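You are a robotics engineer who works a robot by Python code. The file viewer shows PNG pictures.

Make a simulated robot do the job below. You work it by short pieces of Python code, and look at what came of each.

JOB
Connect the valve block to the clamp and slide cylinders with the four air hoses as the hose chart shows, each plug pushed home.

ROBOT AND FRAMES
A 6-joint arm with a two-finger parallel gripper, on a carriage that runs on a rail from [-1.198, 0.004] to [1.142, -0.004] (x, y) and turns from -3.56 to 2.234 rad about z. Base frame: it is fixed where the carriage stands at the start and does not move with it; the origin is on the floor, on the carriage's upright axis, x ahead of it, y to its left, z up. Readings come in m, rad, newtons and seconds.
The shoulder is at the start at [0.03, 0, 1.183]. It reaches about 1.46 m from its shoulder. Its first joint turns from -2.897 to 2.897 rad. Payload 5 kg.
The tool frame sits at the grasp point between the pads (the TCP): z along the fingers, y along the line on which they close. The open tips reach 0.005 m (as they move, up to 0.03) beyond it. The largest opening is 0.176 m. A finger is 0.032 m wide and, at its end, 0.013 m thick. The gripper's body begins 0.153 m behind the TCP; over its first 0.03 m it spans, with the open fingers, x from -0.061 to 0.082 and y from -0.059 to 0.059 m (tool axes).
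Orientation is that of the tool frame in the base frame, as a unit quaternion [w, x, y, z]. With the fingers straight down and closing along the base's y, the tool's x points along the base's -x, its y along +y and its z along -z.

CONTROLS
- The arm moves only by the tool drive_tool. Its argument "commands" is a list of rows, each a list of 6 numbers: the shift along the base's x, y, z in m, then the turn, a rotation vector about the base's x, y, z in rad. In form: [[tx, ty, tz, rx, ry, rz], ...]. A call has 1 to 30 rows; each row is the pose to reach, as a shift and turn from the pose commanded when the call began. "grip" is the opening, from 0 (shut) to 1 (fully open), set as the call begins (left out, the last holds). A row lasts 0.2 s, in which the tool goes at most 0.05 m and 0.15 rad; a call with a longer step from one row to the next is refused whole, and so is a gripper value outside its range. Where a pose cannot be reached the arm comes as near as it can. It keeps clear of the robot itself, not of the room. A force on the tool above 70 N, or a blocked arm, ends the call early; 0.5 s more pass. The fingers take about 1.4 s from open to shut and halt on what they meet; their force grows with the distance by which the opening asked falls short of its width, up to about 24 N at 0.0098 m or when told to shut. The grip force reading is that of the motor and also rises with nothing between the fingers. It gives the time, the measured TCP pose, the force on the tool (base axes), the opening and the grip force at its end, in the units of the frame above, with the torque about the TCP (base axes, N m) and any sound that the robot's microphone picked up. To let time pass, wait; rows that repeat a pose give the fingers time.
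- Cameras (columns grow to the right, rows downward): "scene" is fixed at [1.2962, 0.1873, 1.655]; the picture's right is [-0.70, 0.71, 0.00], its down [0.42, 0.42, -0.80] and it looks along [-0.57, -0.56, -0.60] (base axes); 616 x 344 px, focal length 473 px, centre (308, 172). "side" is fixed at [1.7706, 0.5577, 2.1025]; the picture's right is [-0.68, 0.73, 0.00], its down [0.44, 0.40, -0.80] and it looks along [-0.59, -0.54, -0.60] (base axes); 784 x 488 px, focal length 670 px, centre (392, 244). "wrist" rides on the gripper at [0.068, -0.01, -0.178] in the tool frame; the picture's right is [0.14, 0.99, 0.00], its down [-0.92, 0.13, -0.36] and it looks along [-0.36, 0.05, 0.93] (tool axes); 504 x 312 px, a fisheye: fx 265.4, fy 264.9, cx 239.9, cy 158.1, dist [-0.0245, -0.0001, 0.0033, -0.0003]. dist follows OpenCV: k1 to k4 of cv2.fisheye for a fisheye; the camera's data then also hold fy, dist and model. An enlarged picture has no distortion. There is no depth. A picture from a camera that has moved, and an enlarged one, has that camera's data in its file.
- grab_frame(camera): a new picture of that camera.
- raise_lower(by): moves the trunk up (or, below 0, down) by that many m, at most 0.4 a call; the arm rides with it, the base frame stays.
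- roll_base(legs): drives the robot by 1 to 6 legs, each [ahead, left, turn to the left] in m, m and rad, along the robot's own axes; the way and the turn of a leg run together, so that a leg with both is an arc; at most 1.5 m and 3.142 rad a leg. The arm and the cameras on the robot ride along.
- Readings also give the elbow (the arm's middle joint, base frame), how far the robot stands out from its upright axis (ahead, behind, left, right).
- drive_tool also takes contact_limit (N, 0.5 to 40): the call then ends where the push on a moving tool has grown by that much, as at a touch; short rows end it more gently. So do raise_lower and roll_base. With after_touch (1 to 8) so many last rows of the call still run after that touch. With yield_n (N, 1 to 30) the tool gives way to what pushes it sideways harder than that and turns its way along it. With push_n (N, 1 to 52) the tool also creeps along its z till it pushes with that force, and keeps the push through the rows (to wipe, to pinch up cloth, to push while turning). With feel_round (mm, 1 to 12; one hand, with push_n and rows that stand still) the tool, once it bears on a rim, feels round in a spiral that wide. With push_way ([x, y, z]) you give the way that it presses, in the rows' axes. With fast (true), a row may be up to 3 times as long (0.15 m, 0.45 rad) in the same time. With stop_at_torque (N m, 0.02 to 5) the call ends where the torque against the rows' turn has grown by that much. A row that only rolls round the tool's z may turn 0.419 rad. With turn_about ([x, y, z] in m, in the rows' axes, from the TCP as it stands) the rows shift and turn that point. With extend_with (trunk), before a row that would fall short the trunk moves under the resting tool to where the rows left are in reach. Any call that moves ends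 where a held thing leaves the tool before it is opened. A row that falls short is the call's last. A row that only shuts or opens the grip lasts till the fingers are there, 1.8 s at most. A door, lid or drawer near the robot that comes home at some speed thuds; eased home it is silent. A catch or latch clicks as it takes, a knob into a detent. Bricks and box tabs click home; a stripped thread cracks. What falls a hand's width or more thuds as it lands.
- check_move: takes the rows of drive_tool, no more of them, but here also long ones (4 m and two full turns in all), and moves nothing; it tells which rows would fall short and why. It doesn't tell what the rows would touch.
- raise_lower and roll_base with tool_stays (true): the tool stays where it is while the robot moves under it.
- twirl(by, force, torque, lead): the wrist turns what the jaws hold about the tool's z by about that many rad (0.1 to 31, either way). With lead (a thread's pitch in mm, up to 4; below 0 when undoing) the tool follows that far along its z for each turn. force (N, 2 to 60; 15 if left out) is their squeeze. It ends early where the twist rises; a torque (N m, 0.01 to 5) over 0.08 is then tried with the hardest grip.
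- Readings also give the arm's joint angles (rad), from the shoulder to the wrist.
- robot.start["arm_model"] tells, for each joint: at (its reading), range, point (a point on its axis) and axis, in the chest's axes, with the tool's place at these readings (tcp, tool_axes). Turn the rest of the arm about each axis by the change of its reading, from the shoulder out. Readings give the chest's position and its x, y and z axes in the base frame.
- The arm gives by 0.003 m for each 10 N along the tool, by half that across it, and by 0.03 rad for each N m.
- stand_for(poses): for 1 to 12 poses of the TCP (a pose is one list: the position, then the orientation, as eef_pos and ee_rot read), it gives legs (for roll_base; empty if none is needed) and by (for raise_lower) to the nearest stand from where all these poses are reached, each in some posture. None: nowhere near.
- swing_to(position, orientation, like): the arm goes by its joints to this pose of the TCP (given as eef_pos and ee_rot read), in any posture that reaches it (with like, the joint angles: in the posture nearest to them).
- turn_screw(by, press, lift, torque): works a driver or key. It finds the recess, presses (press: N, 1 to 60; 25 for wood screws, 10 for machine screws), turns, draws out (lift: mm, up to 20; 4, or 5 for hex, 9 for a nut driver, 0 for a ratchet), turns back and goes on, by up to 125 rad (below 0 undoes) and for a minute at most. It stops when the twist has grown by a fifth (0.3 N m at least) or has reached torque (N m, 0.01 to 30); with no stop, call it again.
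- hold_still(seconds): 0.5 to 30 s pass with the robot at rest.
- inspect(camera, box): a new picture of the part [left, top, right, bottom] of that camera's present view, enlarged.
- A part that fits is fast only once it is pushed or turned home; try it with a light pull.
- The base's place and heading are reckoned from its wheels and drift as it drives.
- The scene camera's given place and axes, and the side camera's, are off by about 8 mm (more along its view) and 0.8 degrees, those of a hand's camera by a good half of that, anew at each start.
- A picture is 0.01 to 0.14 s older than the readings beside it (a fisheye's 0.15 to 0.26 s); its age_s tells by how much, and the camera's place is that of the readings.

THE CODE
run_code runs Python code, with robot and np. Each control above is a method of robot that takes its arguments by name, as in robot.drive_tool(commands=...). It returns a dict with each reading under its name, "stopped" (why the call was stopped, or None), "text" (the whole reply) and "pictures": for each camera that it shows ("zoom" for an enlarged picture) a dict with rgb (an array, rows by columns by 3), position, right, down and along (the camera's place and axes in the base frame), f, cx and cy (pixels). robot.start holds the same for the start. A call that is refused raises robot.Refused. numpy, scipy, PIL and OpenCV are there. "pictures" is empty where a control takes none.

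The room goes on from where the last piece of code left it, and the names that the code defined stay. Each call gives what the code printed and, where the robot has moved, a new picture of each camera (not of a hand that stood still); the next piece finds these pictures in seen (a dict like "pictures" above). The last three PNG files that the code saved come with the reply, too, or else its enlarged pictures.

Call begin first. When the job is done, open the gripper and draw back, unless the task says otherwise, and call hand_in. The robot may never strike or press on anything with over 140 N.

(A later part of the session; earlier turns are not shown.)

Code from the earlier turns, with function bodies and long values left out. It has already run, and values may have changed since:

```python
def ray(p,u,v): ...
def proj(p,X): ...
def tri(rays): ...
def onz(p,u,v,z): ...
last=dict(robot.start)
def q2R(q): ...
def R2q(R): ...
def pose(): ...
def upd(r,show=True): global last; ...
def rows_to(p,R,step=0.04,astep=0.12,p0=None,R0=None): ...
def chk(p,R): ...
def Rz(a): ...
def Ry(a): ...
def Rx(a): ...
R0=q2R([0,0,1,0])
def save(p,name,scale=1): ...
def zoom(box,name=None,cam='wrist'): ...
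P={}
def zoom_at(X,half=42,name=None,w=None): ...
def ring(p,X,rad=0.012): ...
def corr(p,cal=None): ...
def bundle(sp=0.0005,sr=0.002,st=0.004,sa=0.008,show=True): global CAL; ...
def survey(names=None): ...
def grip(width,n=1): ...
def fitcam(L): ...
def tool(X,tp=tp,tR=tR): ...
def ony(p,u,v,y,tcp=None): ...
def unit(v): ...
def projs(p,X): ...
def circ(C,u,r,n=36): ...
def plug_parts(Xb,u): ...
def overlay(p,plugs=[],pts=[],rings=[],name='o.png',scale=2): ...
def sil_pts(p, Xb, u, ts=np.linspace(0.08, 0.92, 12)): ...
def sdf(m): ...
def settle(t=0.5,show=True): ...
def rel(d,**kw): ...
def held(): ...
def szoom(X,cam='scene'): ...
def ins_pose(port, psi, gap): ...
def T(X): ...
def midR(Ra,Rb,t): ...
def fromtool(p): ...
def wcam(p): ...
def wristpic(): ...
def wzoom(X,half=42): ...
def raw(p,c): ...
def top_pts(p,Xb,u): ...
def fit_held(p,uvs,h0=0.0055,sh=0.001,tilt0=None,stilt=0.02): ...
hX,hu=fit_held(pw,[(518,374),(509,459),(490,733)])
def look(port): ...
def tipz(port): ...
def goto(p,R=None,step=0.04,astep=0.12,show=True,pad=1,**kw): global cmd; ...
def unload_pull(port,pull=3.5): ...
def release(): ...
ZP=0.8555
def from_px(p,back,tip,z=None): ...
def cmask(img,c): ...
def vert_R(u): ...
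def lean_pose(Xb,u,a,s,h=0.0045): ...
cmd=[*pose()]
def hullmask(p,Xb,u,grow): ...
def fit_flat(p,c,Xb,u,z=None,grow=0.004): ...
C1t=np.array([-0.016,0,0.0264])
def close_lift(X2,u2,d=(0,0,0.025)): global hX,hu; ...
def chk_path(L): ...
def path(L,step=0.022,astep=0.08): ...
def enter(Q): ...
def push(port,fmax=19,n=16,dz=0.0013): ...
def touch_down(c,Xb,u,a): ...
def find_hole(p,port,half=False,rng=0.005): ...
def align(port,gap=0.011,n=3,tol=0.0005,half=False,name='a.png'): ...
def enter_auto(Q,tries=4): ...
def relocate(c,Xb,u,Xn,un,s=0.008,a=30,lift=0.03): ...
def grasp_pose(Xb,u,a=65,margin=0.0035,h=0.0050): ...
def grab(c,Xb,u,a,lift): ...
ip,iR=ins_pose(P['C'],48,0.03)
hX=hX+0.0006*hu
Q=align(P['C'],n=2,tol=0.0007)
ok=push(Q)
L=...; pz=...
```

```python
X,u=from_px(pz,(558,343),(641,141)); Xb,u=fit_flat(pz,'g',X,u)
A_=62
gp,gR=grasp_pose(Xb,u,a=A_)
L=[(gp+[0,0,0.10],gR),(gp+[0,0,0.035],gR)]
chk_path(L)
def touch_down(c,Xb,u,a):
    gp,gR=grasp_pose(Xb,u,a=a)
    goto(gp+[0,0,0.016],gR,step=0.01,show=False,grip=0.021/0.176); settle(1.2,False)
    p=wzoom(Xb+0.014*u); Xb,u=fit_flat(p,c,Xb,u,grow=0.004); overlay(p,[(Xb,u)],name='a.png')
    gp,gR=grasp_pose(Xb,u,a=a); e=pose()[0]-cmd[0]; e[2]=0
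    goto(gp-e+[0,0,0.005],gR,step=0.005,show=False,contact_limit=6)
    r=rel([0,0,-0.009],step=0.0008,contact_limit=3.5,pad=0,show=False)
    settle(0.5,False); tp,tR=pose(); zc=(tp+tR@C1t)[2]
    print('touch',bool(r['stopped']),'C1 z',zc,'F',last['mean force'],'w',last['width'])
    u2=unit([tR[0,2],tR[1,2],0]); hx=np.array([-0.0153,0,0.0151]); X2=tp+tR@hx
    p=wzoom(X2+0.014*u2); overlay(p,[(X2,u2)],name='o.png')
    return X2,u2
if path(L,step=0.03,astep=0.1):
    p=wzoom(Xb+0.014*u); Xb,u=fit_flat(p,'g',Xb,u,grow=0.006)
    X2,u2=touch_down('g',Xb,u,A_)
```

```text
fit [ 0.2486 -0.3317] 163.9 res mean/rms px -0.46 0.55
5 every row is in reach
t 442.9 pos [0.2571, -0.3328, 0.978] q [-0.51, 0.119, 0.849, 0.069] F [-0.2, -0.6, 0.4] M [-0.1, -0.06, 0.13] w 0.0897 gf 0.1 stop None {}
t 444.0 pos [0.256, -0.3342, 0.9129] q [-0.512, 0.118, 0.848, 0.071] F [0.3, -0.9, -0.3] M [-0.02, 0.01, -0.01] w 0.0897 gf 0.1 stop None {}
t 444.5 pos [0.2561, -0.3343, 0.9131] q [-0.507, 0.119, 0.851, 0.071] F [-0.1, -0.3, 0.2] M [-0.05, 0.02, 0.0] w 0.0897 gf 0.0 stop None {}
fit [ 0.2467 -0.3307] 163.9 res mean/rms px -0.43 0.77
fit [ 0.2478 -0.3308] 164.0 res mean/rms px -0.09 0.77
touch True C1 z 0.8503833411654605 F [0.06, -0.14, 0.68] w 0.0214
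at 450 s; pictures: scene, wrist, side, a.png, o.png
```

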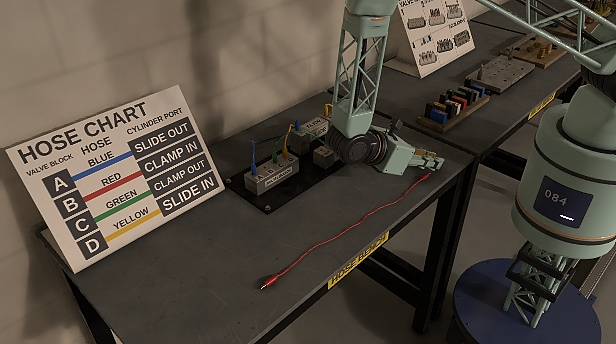

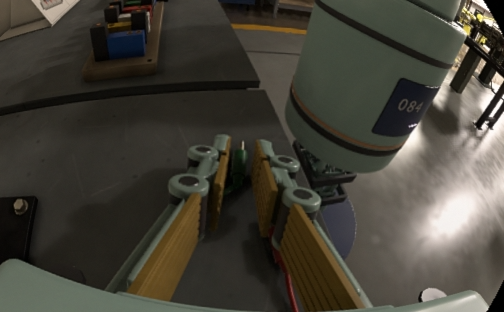

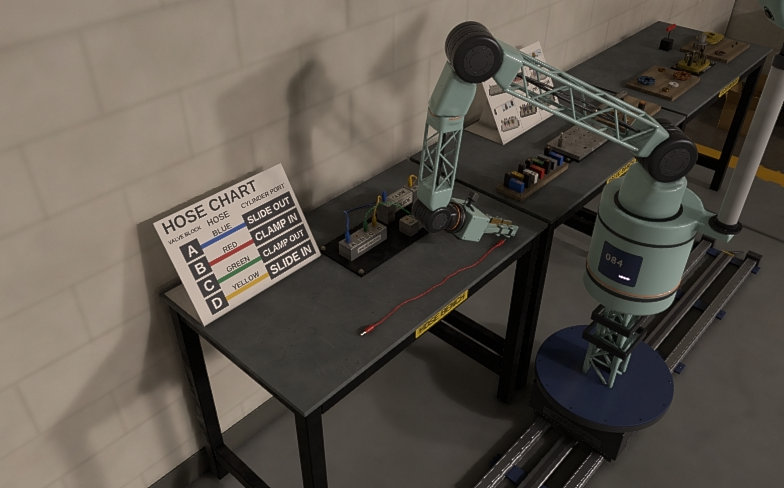

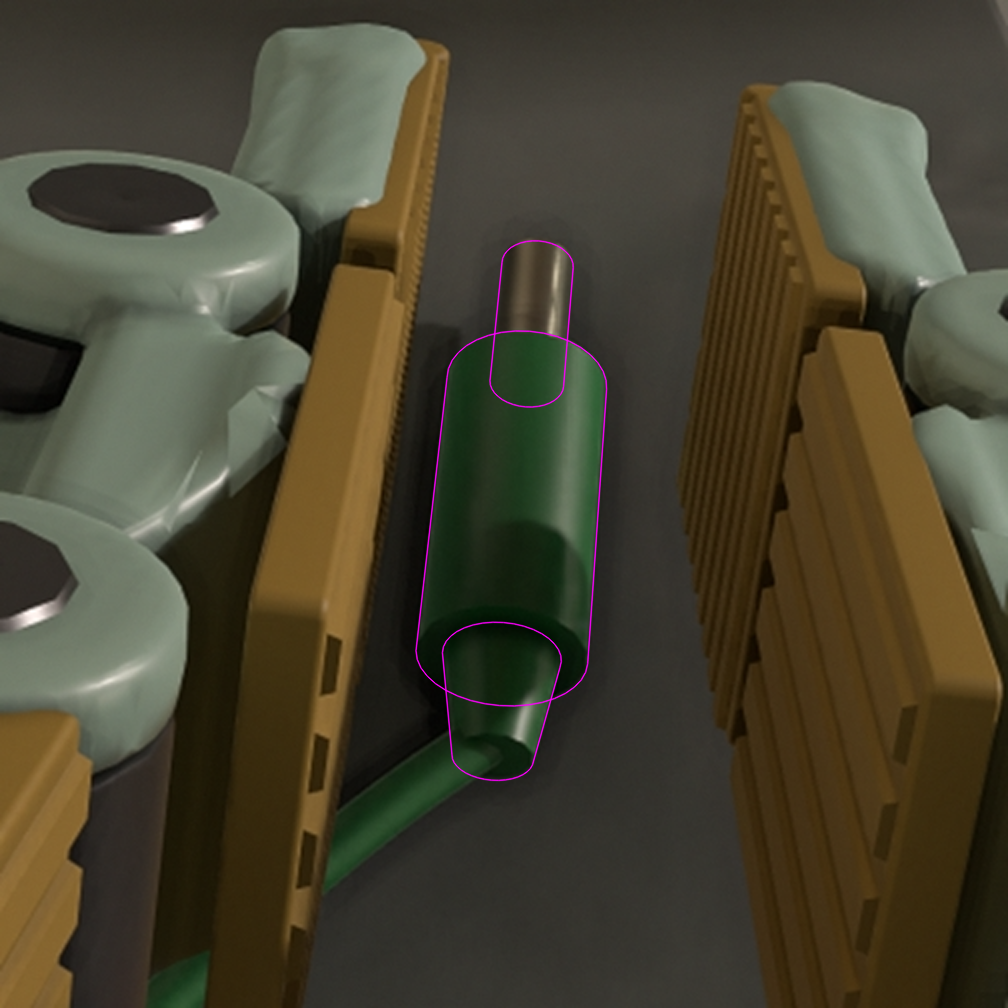

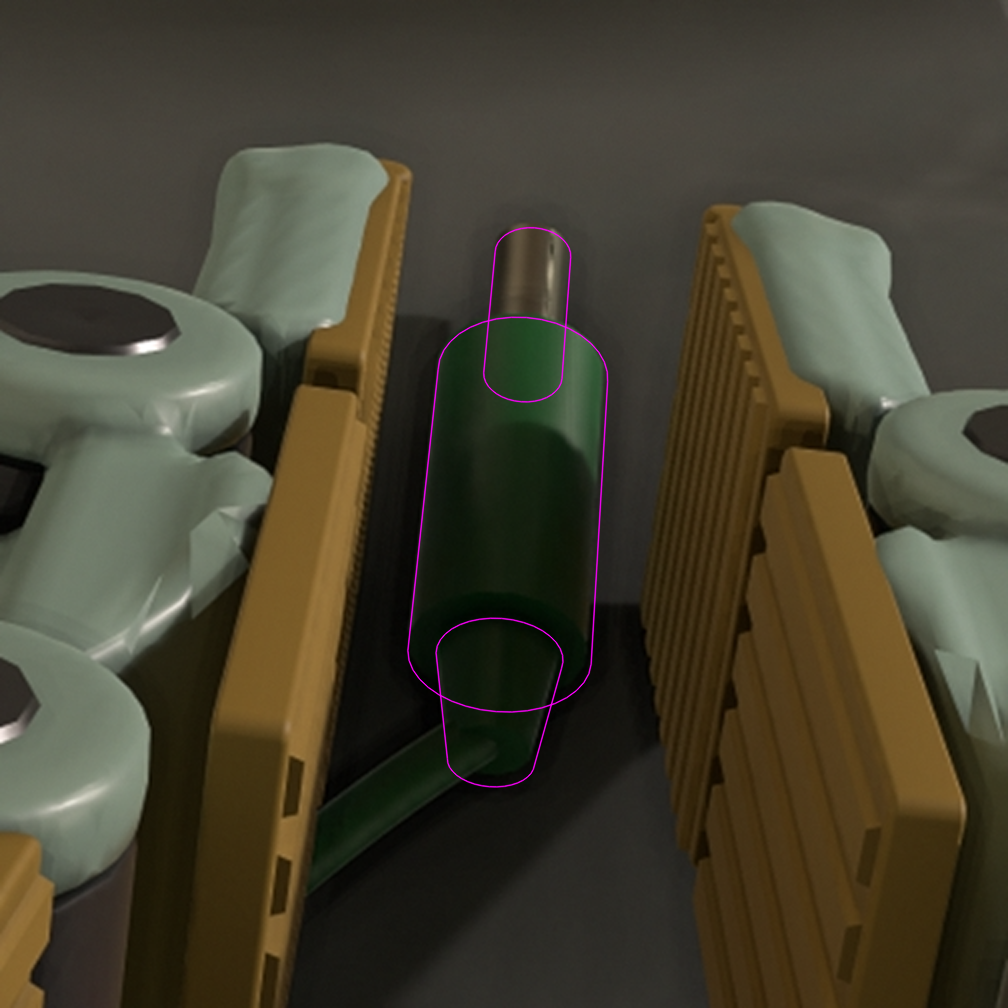

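```python
pw=close_lift(X2+0.0003*u2,u2,(0.004,-0.003,0.025))
ip,iR=ins_pose(P['CO'],205,0.03); print(ip)
L=[([0.31,-0.36,1.03],midR(cmd[1],iR,0.3)),([0.46,-0.32,1.16],iR),([0.62,-0.29,1.13],iR)]
L2=[([0.62,-0.37,1.0],iR),([0.53,-0.49,0.985],iR),(ip,iR)]
chk_path(L+L2)
```

```text
t 451.2 pos [0.2554, -0.333, 0.8768] q [-0.51, 0.118, 0.849, 0.073] F [0.3, -0.1, 0.2] M [-0.01, -0.03, -0.01] w 0.0127 gf 23.3 stop None {}
t 451.8 pos [0.2554, -0.333, 0.8769] q [-0.51, 0.118, 0.849, 0.073] F [-0.7, 0.2, 0.0] M [-0.01, -0.02, -0.01] w 0.0127 gf 23.6 stop None {}
t 453.0 pos [0.2588, -0.3362, 0.9031] q [-0.508, 0.119, 0.85, 0.072] F [0.2, 0.1, -0.9] M [-0.02, -0.07, 0.02] w 0.0127 gf 23.1 stop None {}
t 453.5 pos [0.2587, -0.3362, 0.9026] q [-0.51, 0.119, 0.849, 0.073] F [-0.1, 0.0, -0.7] M [-0.02, -0.02, 0.02] w 0.0127 gf 23.7 stop None {}
[ 0.4438 -0.5782  0.9781]
20 every row is in reach
at 454 s; pictures: scene, wrist, side, b.png
```

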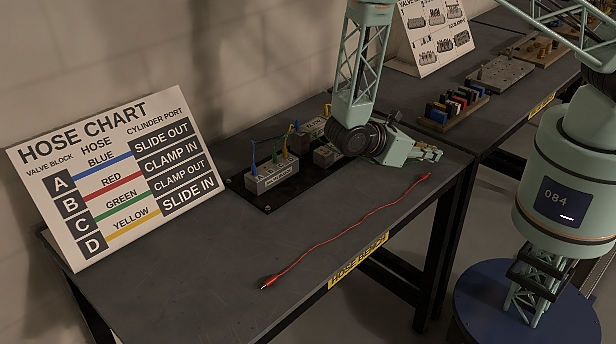

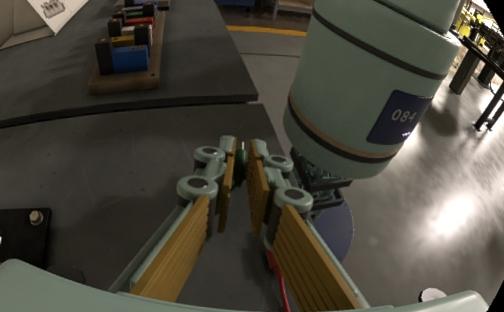

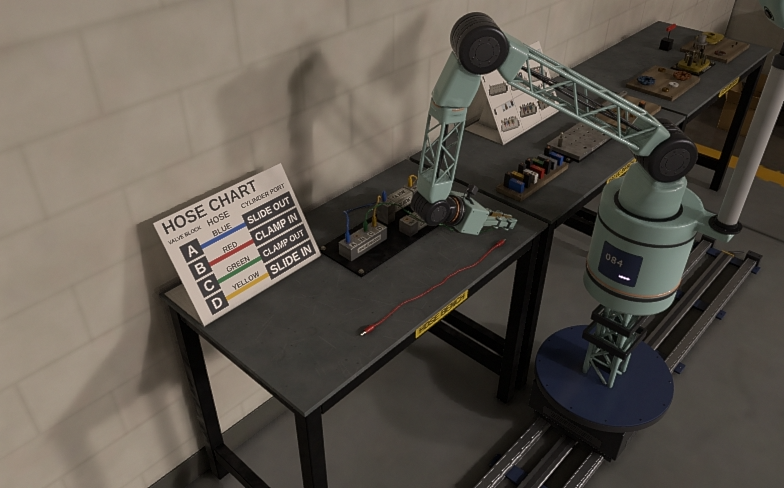

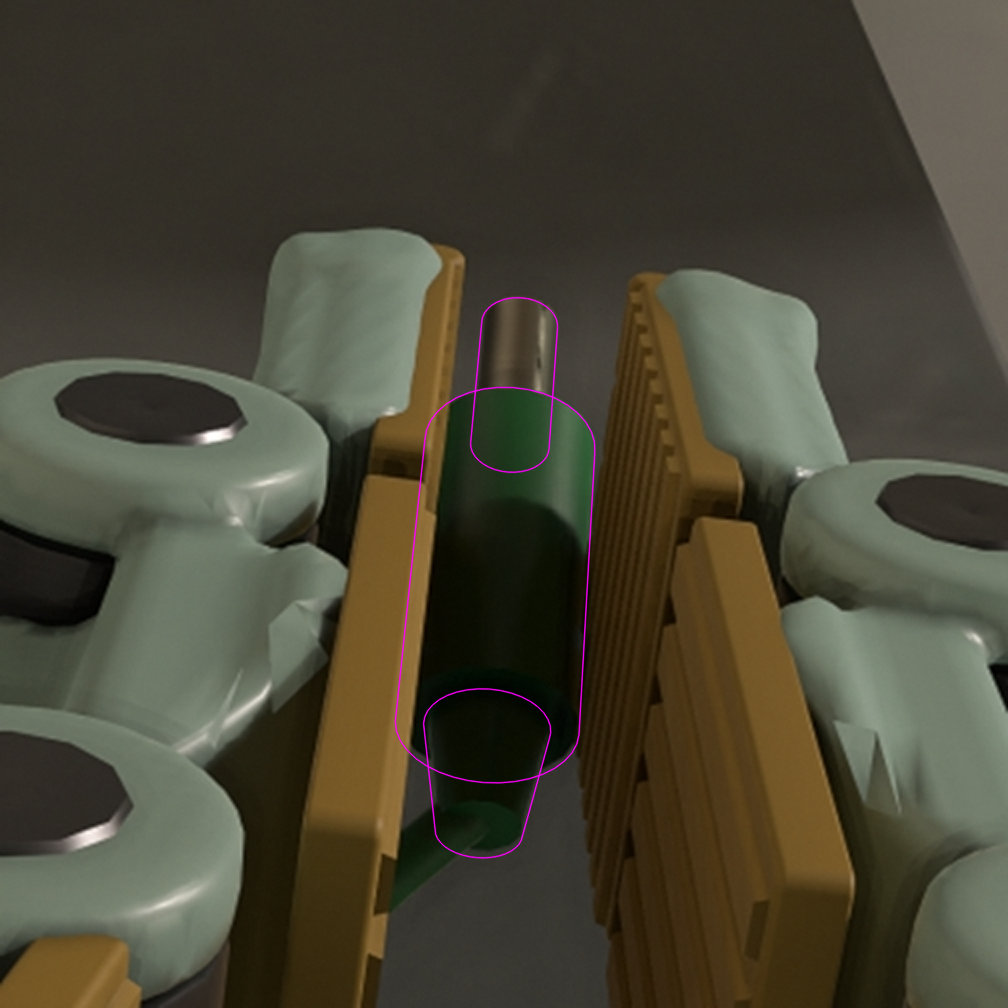

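```python
ok=path(L); print(last['joint angles'])
save(zoom([215,60,450,270],None,'scene'),'a.png',2)
if ok:
    path(L2[:1],step=0.016)
    save(zoom([215,60,450,270],None,'scene'),'b.png',2)
```

```text
t 455.4 pos [0.3084, -0.361, 1.0309] q [-0.3, 0.021, 0.951, 0.071] F [-1.0, -0.3, 0.1] M [0.02, 0.08, 0.0] w 0.0127 gf 23.3 stop None {}
t 458.9 pos [0.4602, -0.3217, 1.1622] q [0.238, -0.209, 0.947, 0.049] F [0.8, 0.1, -0.2] M [-0.05, 0.0, 0.01] w 0.0127 gf 23.8 stop None {}
t 461.0 pos [0.6198, -0.29, 1.1291] q [0.238, -0.208, 0.947, 0.051] F [0.4, -0.8, 0.3] M [-0.04, -0.04, -0.03] w 0.0127 gf 23.7 stop None {}
t 461.5 pos [0.6193, -0.29, 1.1292] q [0.24, -0.208, 0.947, 0.05] F [-0.8, -0.4, -0.8] M [0.0, 0.03, 0.02] w 0.0127 gf 23.6 stop None {}
[0.674, 0.346, 0.0, 2.183, 0.909, 0.565, -1.88]
t 464.0 pos [0.6199, -0.3696, 1.0012] q [0.241, -0.209, 0.946, 0.052] F [-0.1, 0.1, 0.8] M [0.05, -0.01, -0.01] w 0.0127 gf 23.3 stop None {}
t 464.5 pos [0.6199, -0.3694, 1.0011] q [0.24, -0.208, 0.947, 0.051] F [0.1, -0.6, -0.2] M [0.0, 0.02, -0.02] w 0.0127 gf 23.4 stop None {}
at 464 s; pictures: scene, wrist, side, a.png, b.png
```

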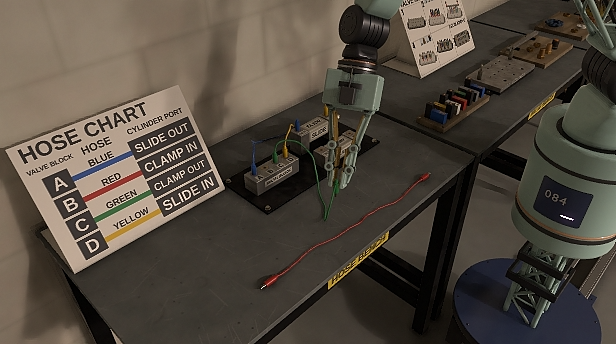

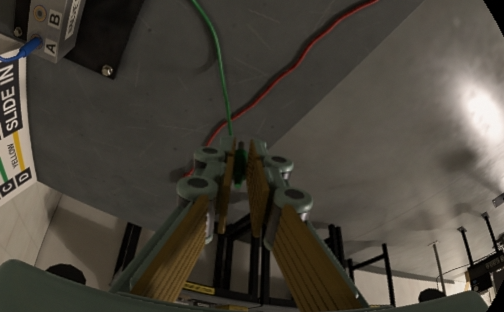

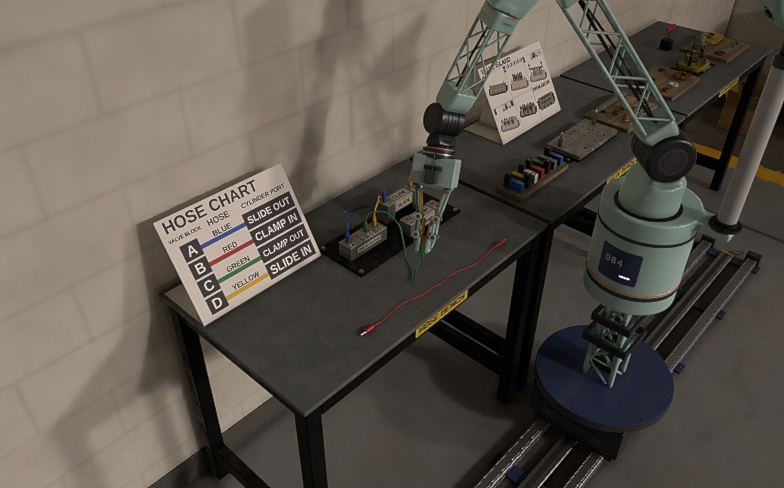

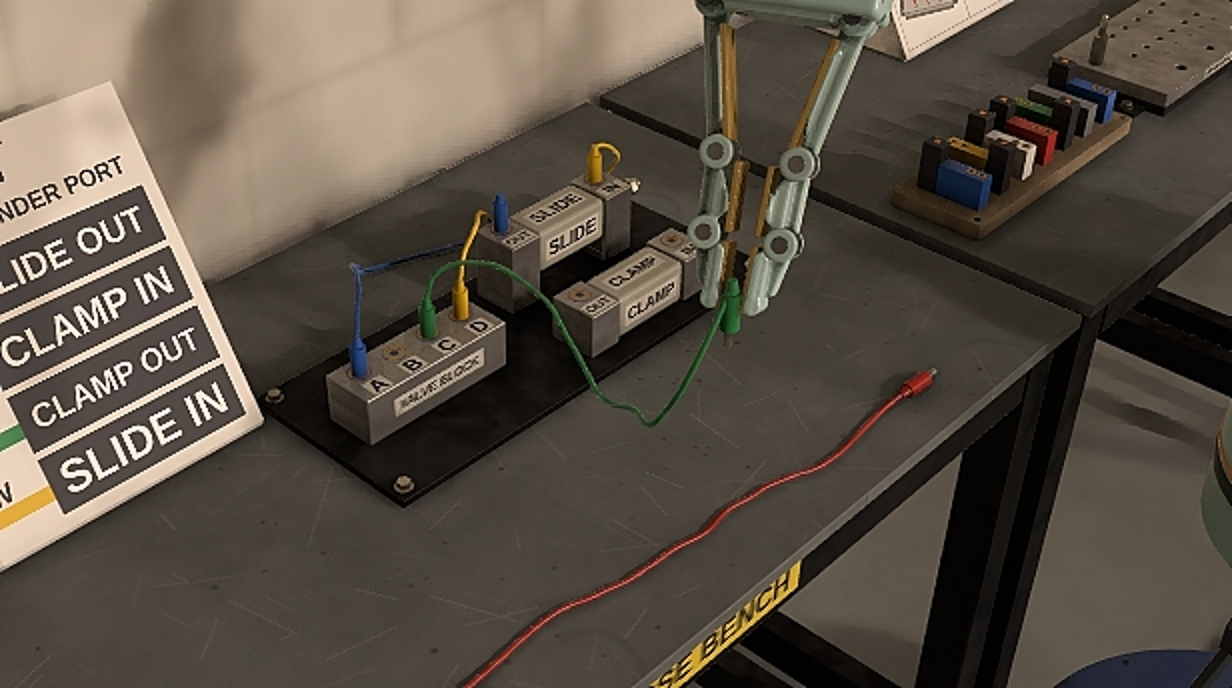

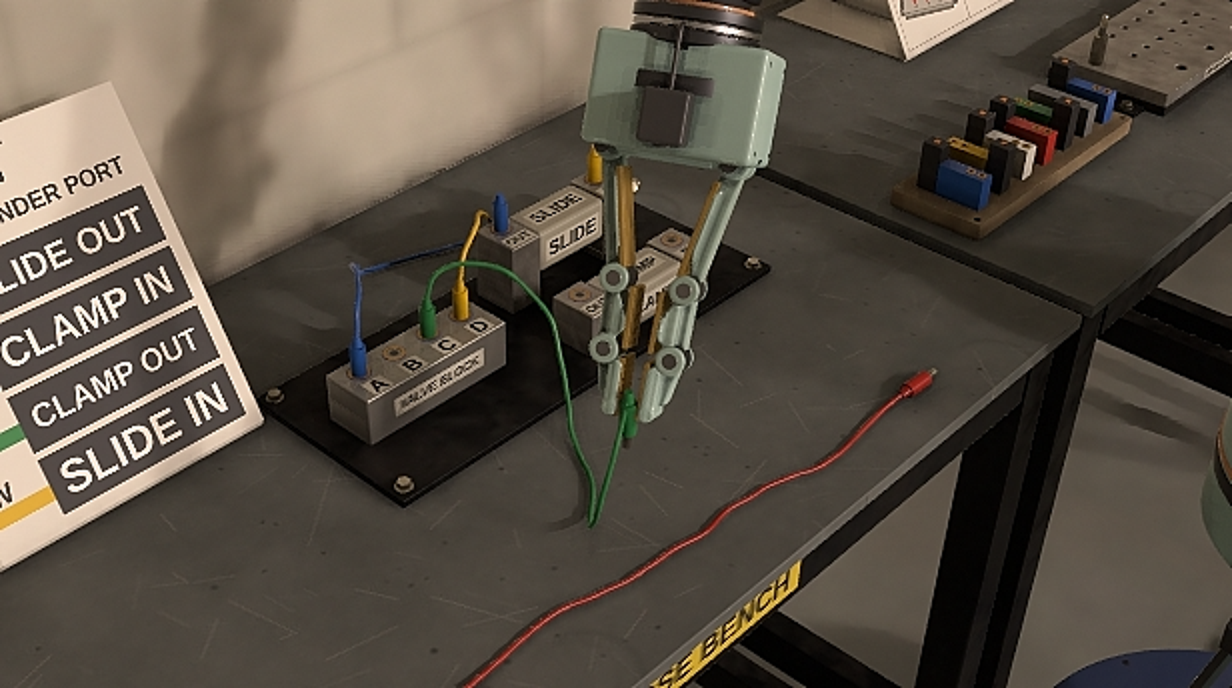

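```python
path([([0.52,-0.42,0.975],iR),([0.46,-0.51,0.98],iR),(ip,iR)],step=0.014)
save(zoom([215,60,450,270],None,'scene'),'a.png',2)
pw,ps=look(P['CO'])
```

```text
t 466.7 pos [0.5171, -0.4191, 0.9762] q [0.238, -0.209, 0.947, 0.053] F [0.2, -0.4, 0.2] M [0.04, -0.05, 0.0] w 0.0127 gf 23.5 stop None {}
t 468.7 pos [0.4587, -0.5104, 0.9801] q [0.237, -0.209, 0.947, 0.054] F [0.1, 0.0, -0.3] M [0.05, -0.02, 0.0] w 0.0127 gf 23.6 stop None {}
t 470.4 pos [0.4425, -0.5793, 0.9798] q [0.237, -0.209, 0.947, 0.054] F [-0.1, 1.0, -0.6] M [-0.01, -0.04, 0.01] w 0.0127 gf 23.9 stop None {}
t 470.9 pos [0.4424, -0.579, 0.9798] q [0.237, -0.209, 0.947, 0.052] F [0.6, -0.3, -0.5] M [0.0, 0.01, -0.02] w 0.0127 gf 23.5 stop None {}
tip-port [-0.0013 -0.0008  0.0318] axis [ 0.002   0.0003 -1.    ]
at 471 s; pictures: scene, wrist, side, a.png, b.png, c.png
```

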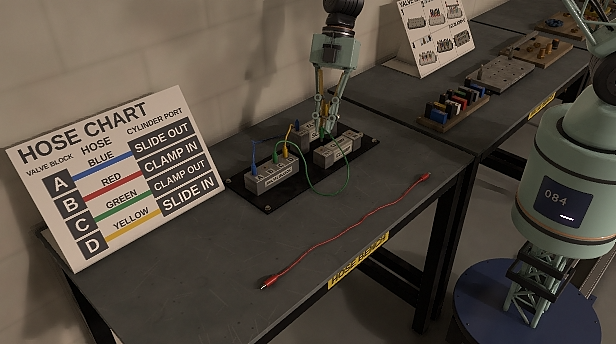

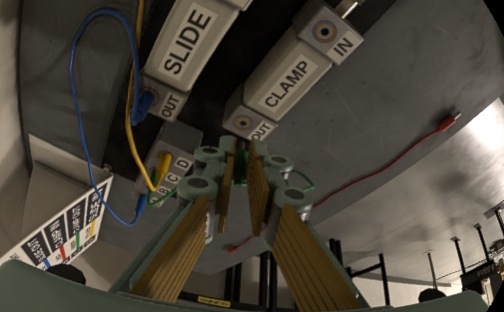

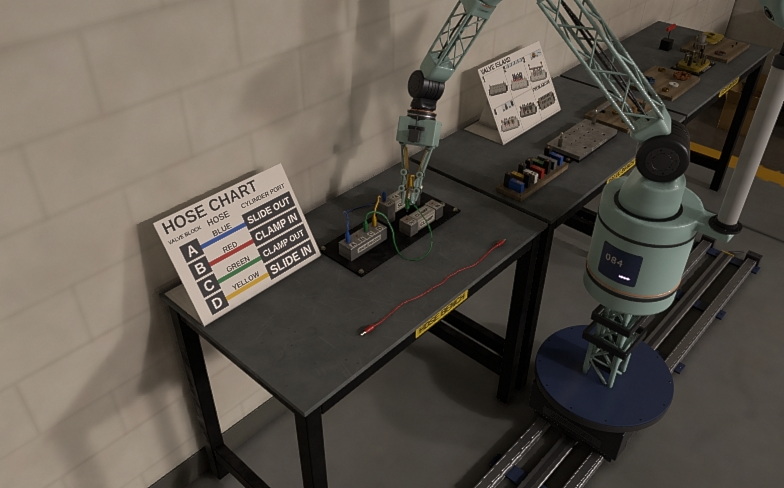

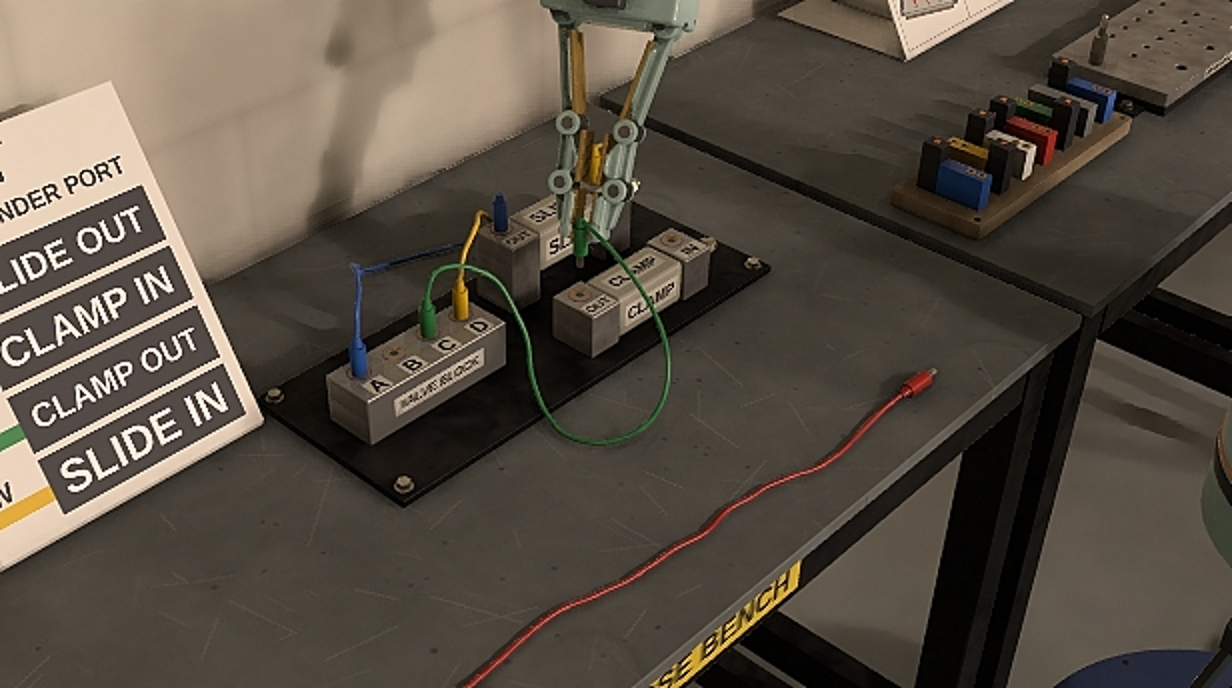

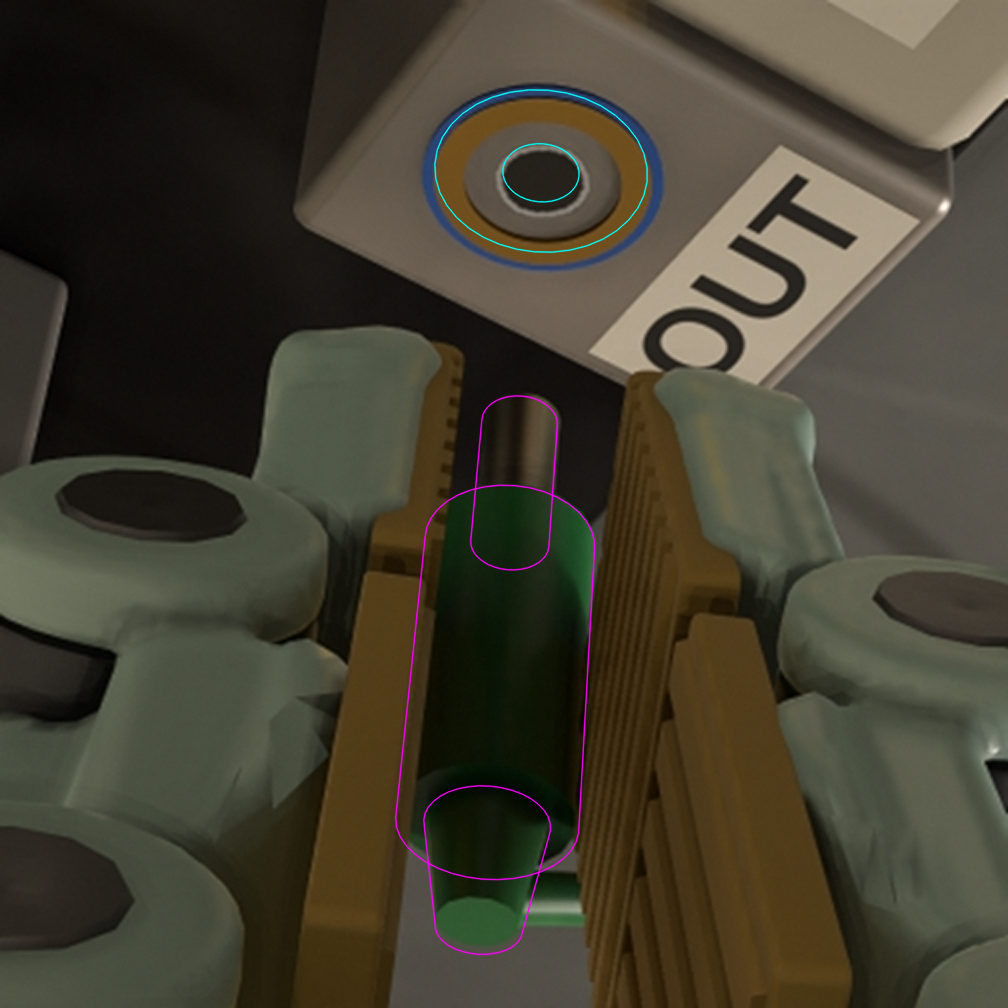

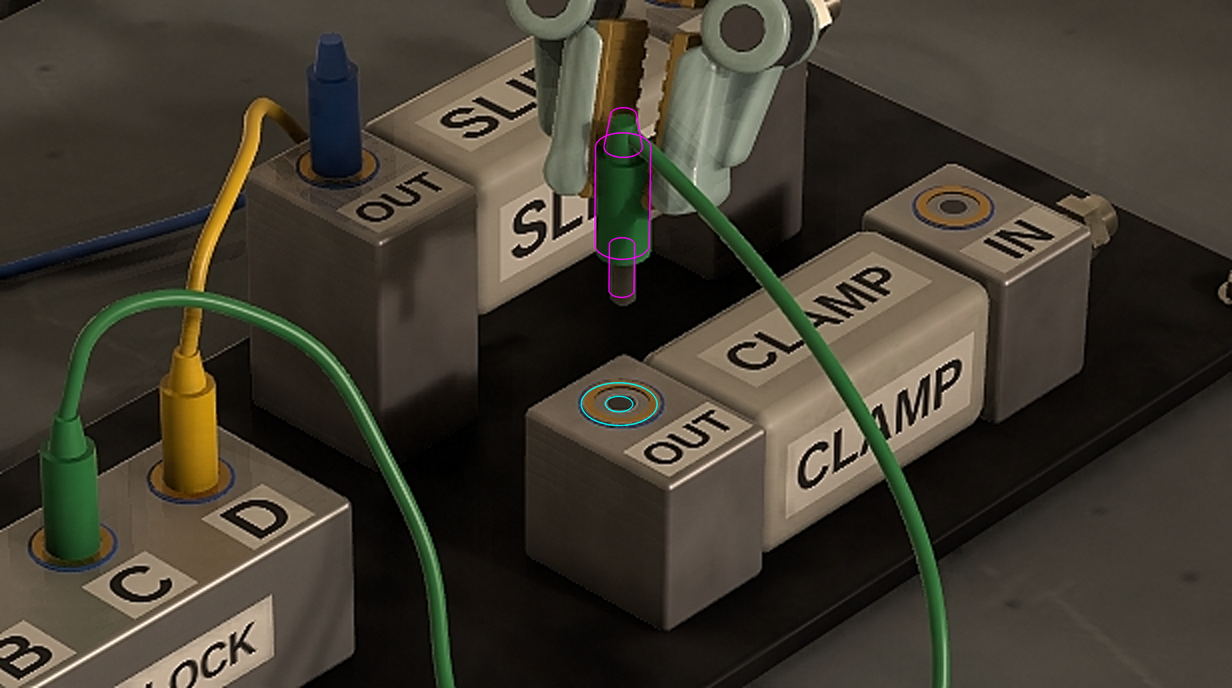

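```python
settle(); print('cmd',cmd[0],'tip-port mm',np.round(tipz(P['CO']),1))
if last['width']>0.011 and np.linalg.norm(tipz(P['CO'])-[0,0,31])<6:
    Q=align(P['CO'],n=2,tol=0.0007)
    if Q is not None:
        ok=enter_auto(Q); print(ok)
        pw,ps=look(Q)
```

```text
t 471.4 pos [0.4424, -0.579, 0.9797] q [0.237, -0.209, 0.947, 0.052] F [-0.1, 0.5, 0.3] M [0.0, 0.0, -0.02] w 0.0127 gf 23.2 stop None {}
cmd [ 0.4438 -0.5782  0.9781] tip-port mm [-1.3 -0.8 31.7]
hole [ 0.4632 -0.5689  0.9016] score 67.7 err mm [  2.    1.4 -20.7]
hole [ 0.4639 -0.5697  0.9016] score 70.6 err mm [-0.8 -0.4  0.7]
hole [ 0.4618 -0.57    0.9016] score 67.7 err mm [-0.2 -0.7  1.6]
stopped True tip [0.5 0.6 0.2] F [-0.31, -0.82, 0.59] []
 rim: score 49.4 offset mm [ 0.6  0.4 -0.4]
stopped True tip [0.7 1.9 1.3] F [-0.11, 0.03, 0.6] []
 rim: score 53.6 offset mm [-0.5 -0.7 -0.4]
stopped True tip [ 0.9  0.1 -0.6] F [-0.32, -0.08, 0.2] []
 rim: score 53.0 offset mm [ 0.7  0.6 -0.4]
stopped True tip [-0.1  1.2  0.3] F [-0.76, -0.33, 0.53] []
 rim: score 51.0 offset mm [-0.2 -0.  -0.4]
False
tip-port [0.001 0.001 0.002] axis [ 0.0036 -0.0004 -1.    ]
at 489 s; pictures: scene, wrist, side, a.png, b.png, c.png
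```

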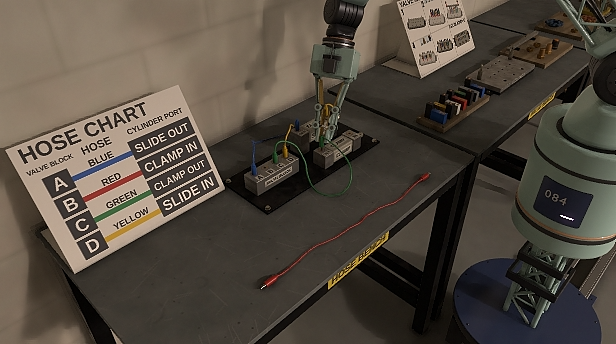

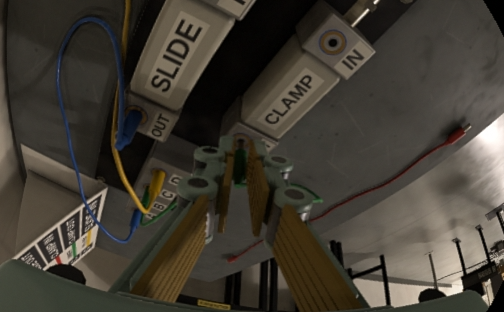

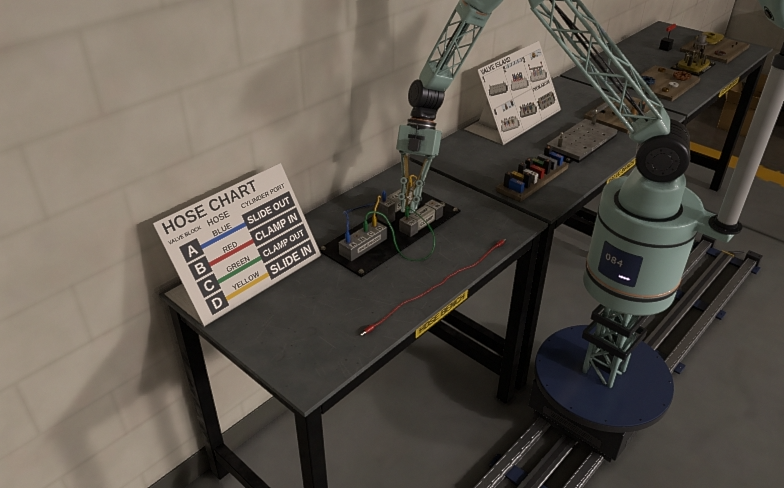

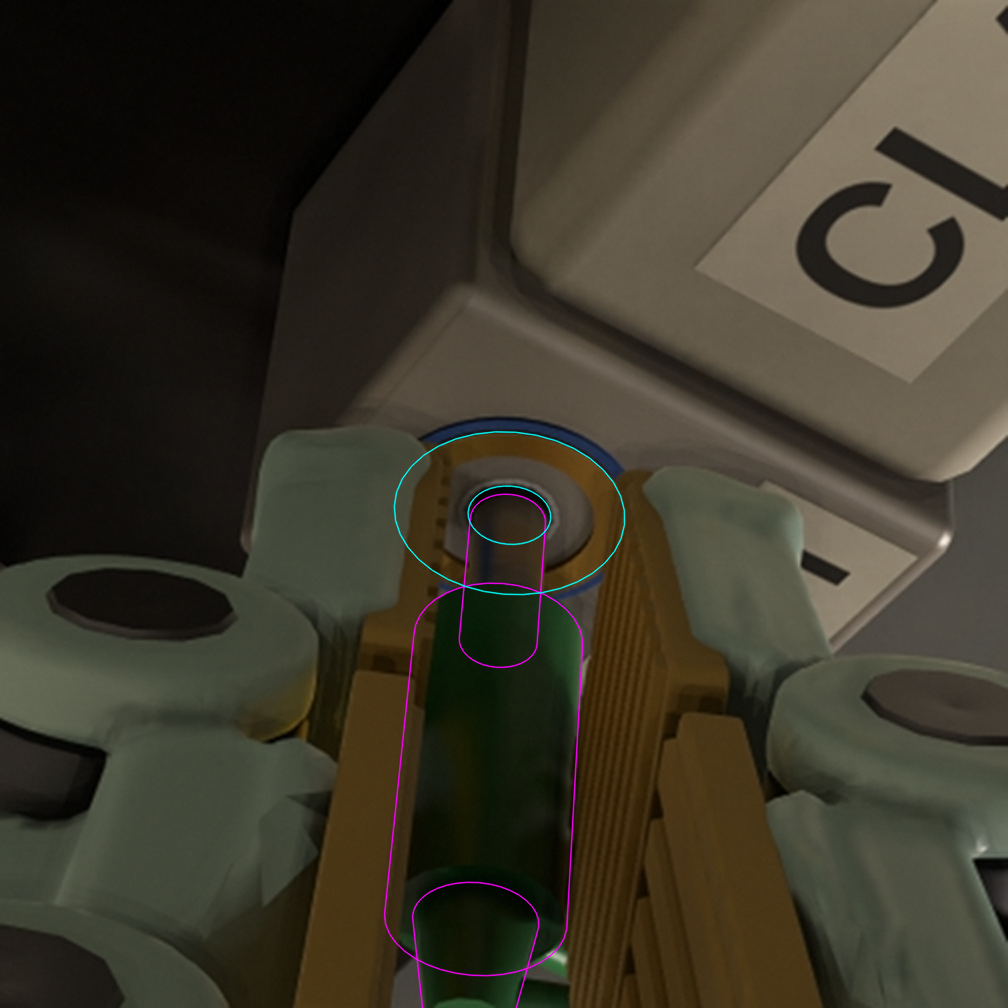

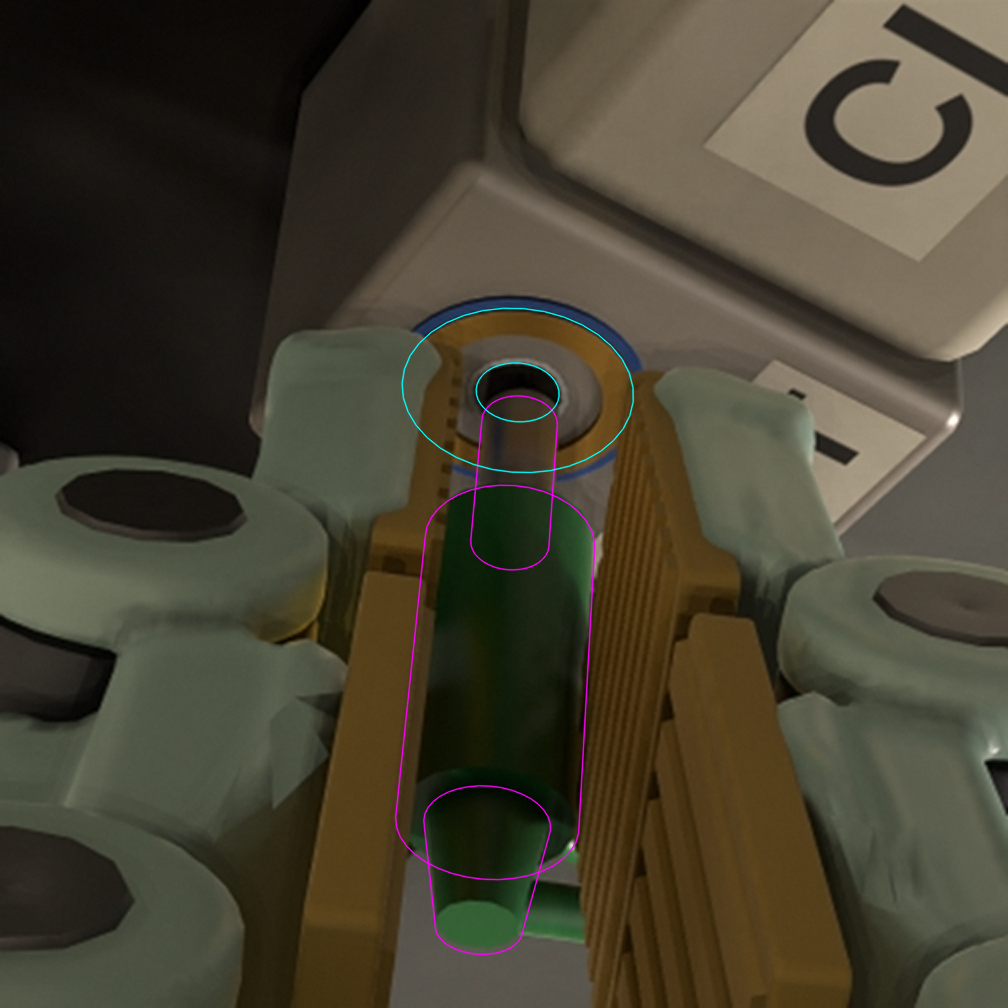

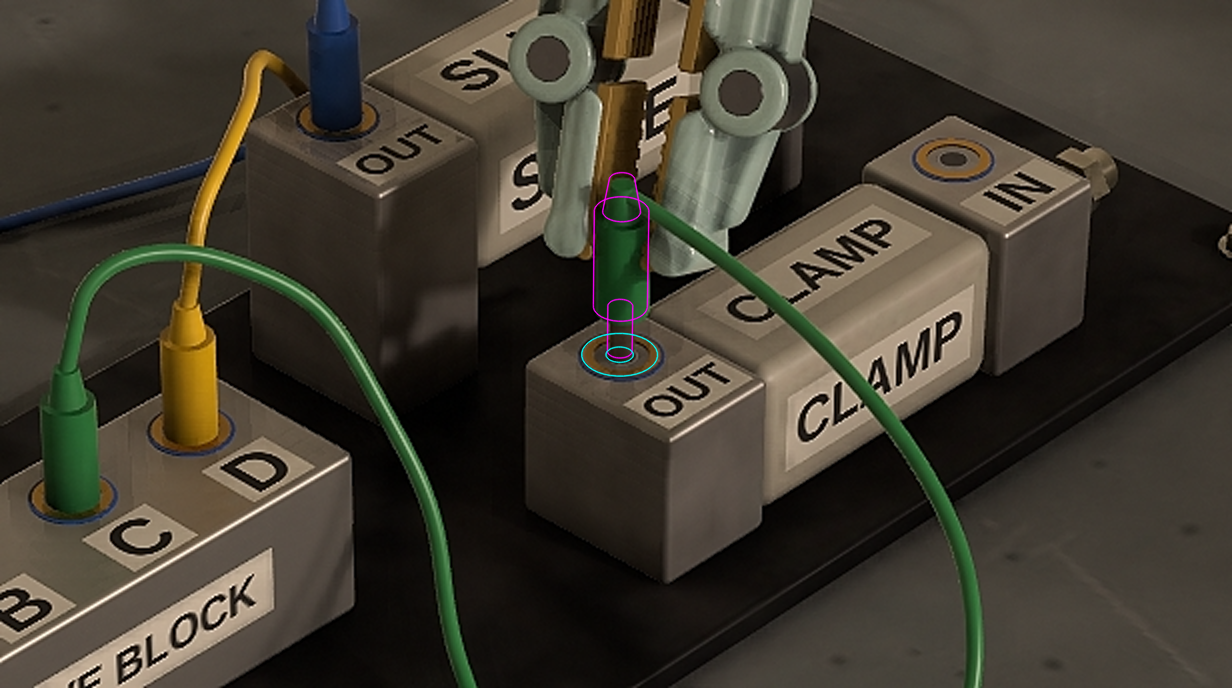

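```python
for i in range(9):
    r=rel([0,0,-0.0007],step=0.001,pad=3,show=False)
    F=np.array(r['mean force']); print(i,'tip',np.round(tipz(Q),1),'F',F,'M',r['moment'])
    if F[2]>5.5: break
X3,u3=held(); tip=X3+0.04*u3
p=wzoom(tip,21); H,s=find_hole(p,np.array([Q[0],Q[1],tip[2]]),True,0.003); print('offset',np.round((H-tip)*1000,1),s)
save(p,'a.png',2)
save(szoom(Q+[0,0,0.01]),'b.png',2)
```

```text
0 tip [1. 1. 2.] F [ 0.02 -0.21 -0.15] M [0.01, 0.01, 0.0]
1 tip [1.6 1.8 0.8] F [-0.09  0.   -0.11] M [0.0, -0.01, -0.02]
2 tip [1.3 1.6 0.3] F [-0.37 -0.6   1.33] M [-0.02, -0.01, 0.01]
3 tip [ 1.3  1.9 -0.8] F [-0.53 -0.64  2.06] M [-0.02, -0.02, 0.0]
4 tip [ 1.4  1.8 -0.9] F [-1.04 -2.06  2.58] M [-0.08, 0.01, -0.04]
5 tip [ 1.4  1.7 -1.1] F [-1.93 -1.82  5.2 ] M [-0.05, -0.04, -0.04]
6 tip [ 1.5  0.7 -1.7] F [-1.12 -2.51  2.67] M [-0.1, 0.04, -0.03]
7 tip [ 0.9  1.1 -3. ] F [-0.85 -2.45  3.4 ] M [-0.08, -0.03, 0.01]
8 tip [ 0.9  1.1 -3. ] F [-0.94 -2.04  2.96] M [-0.08, -0.01, -0.02]
offset [1.7 1.  0. ] 58.184105
at 498 s; pictures: scene, wrist, side, a.png, b.png
```

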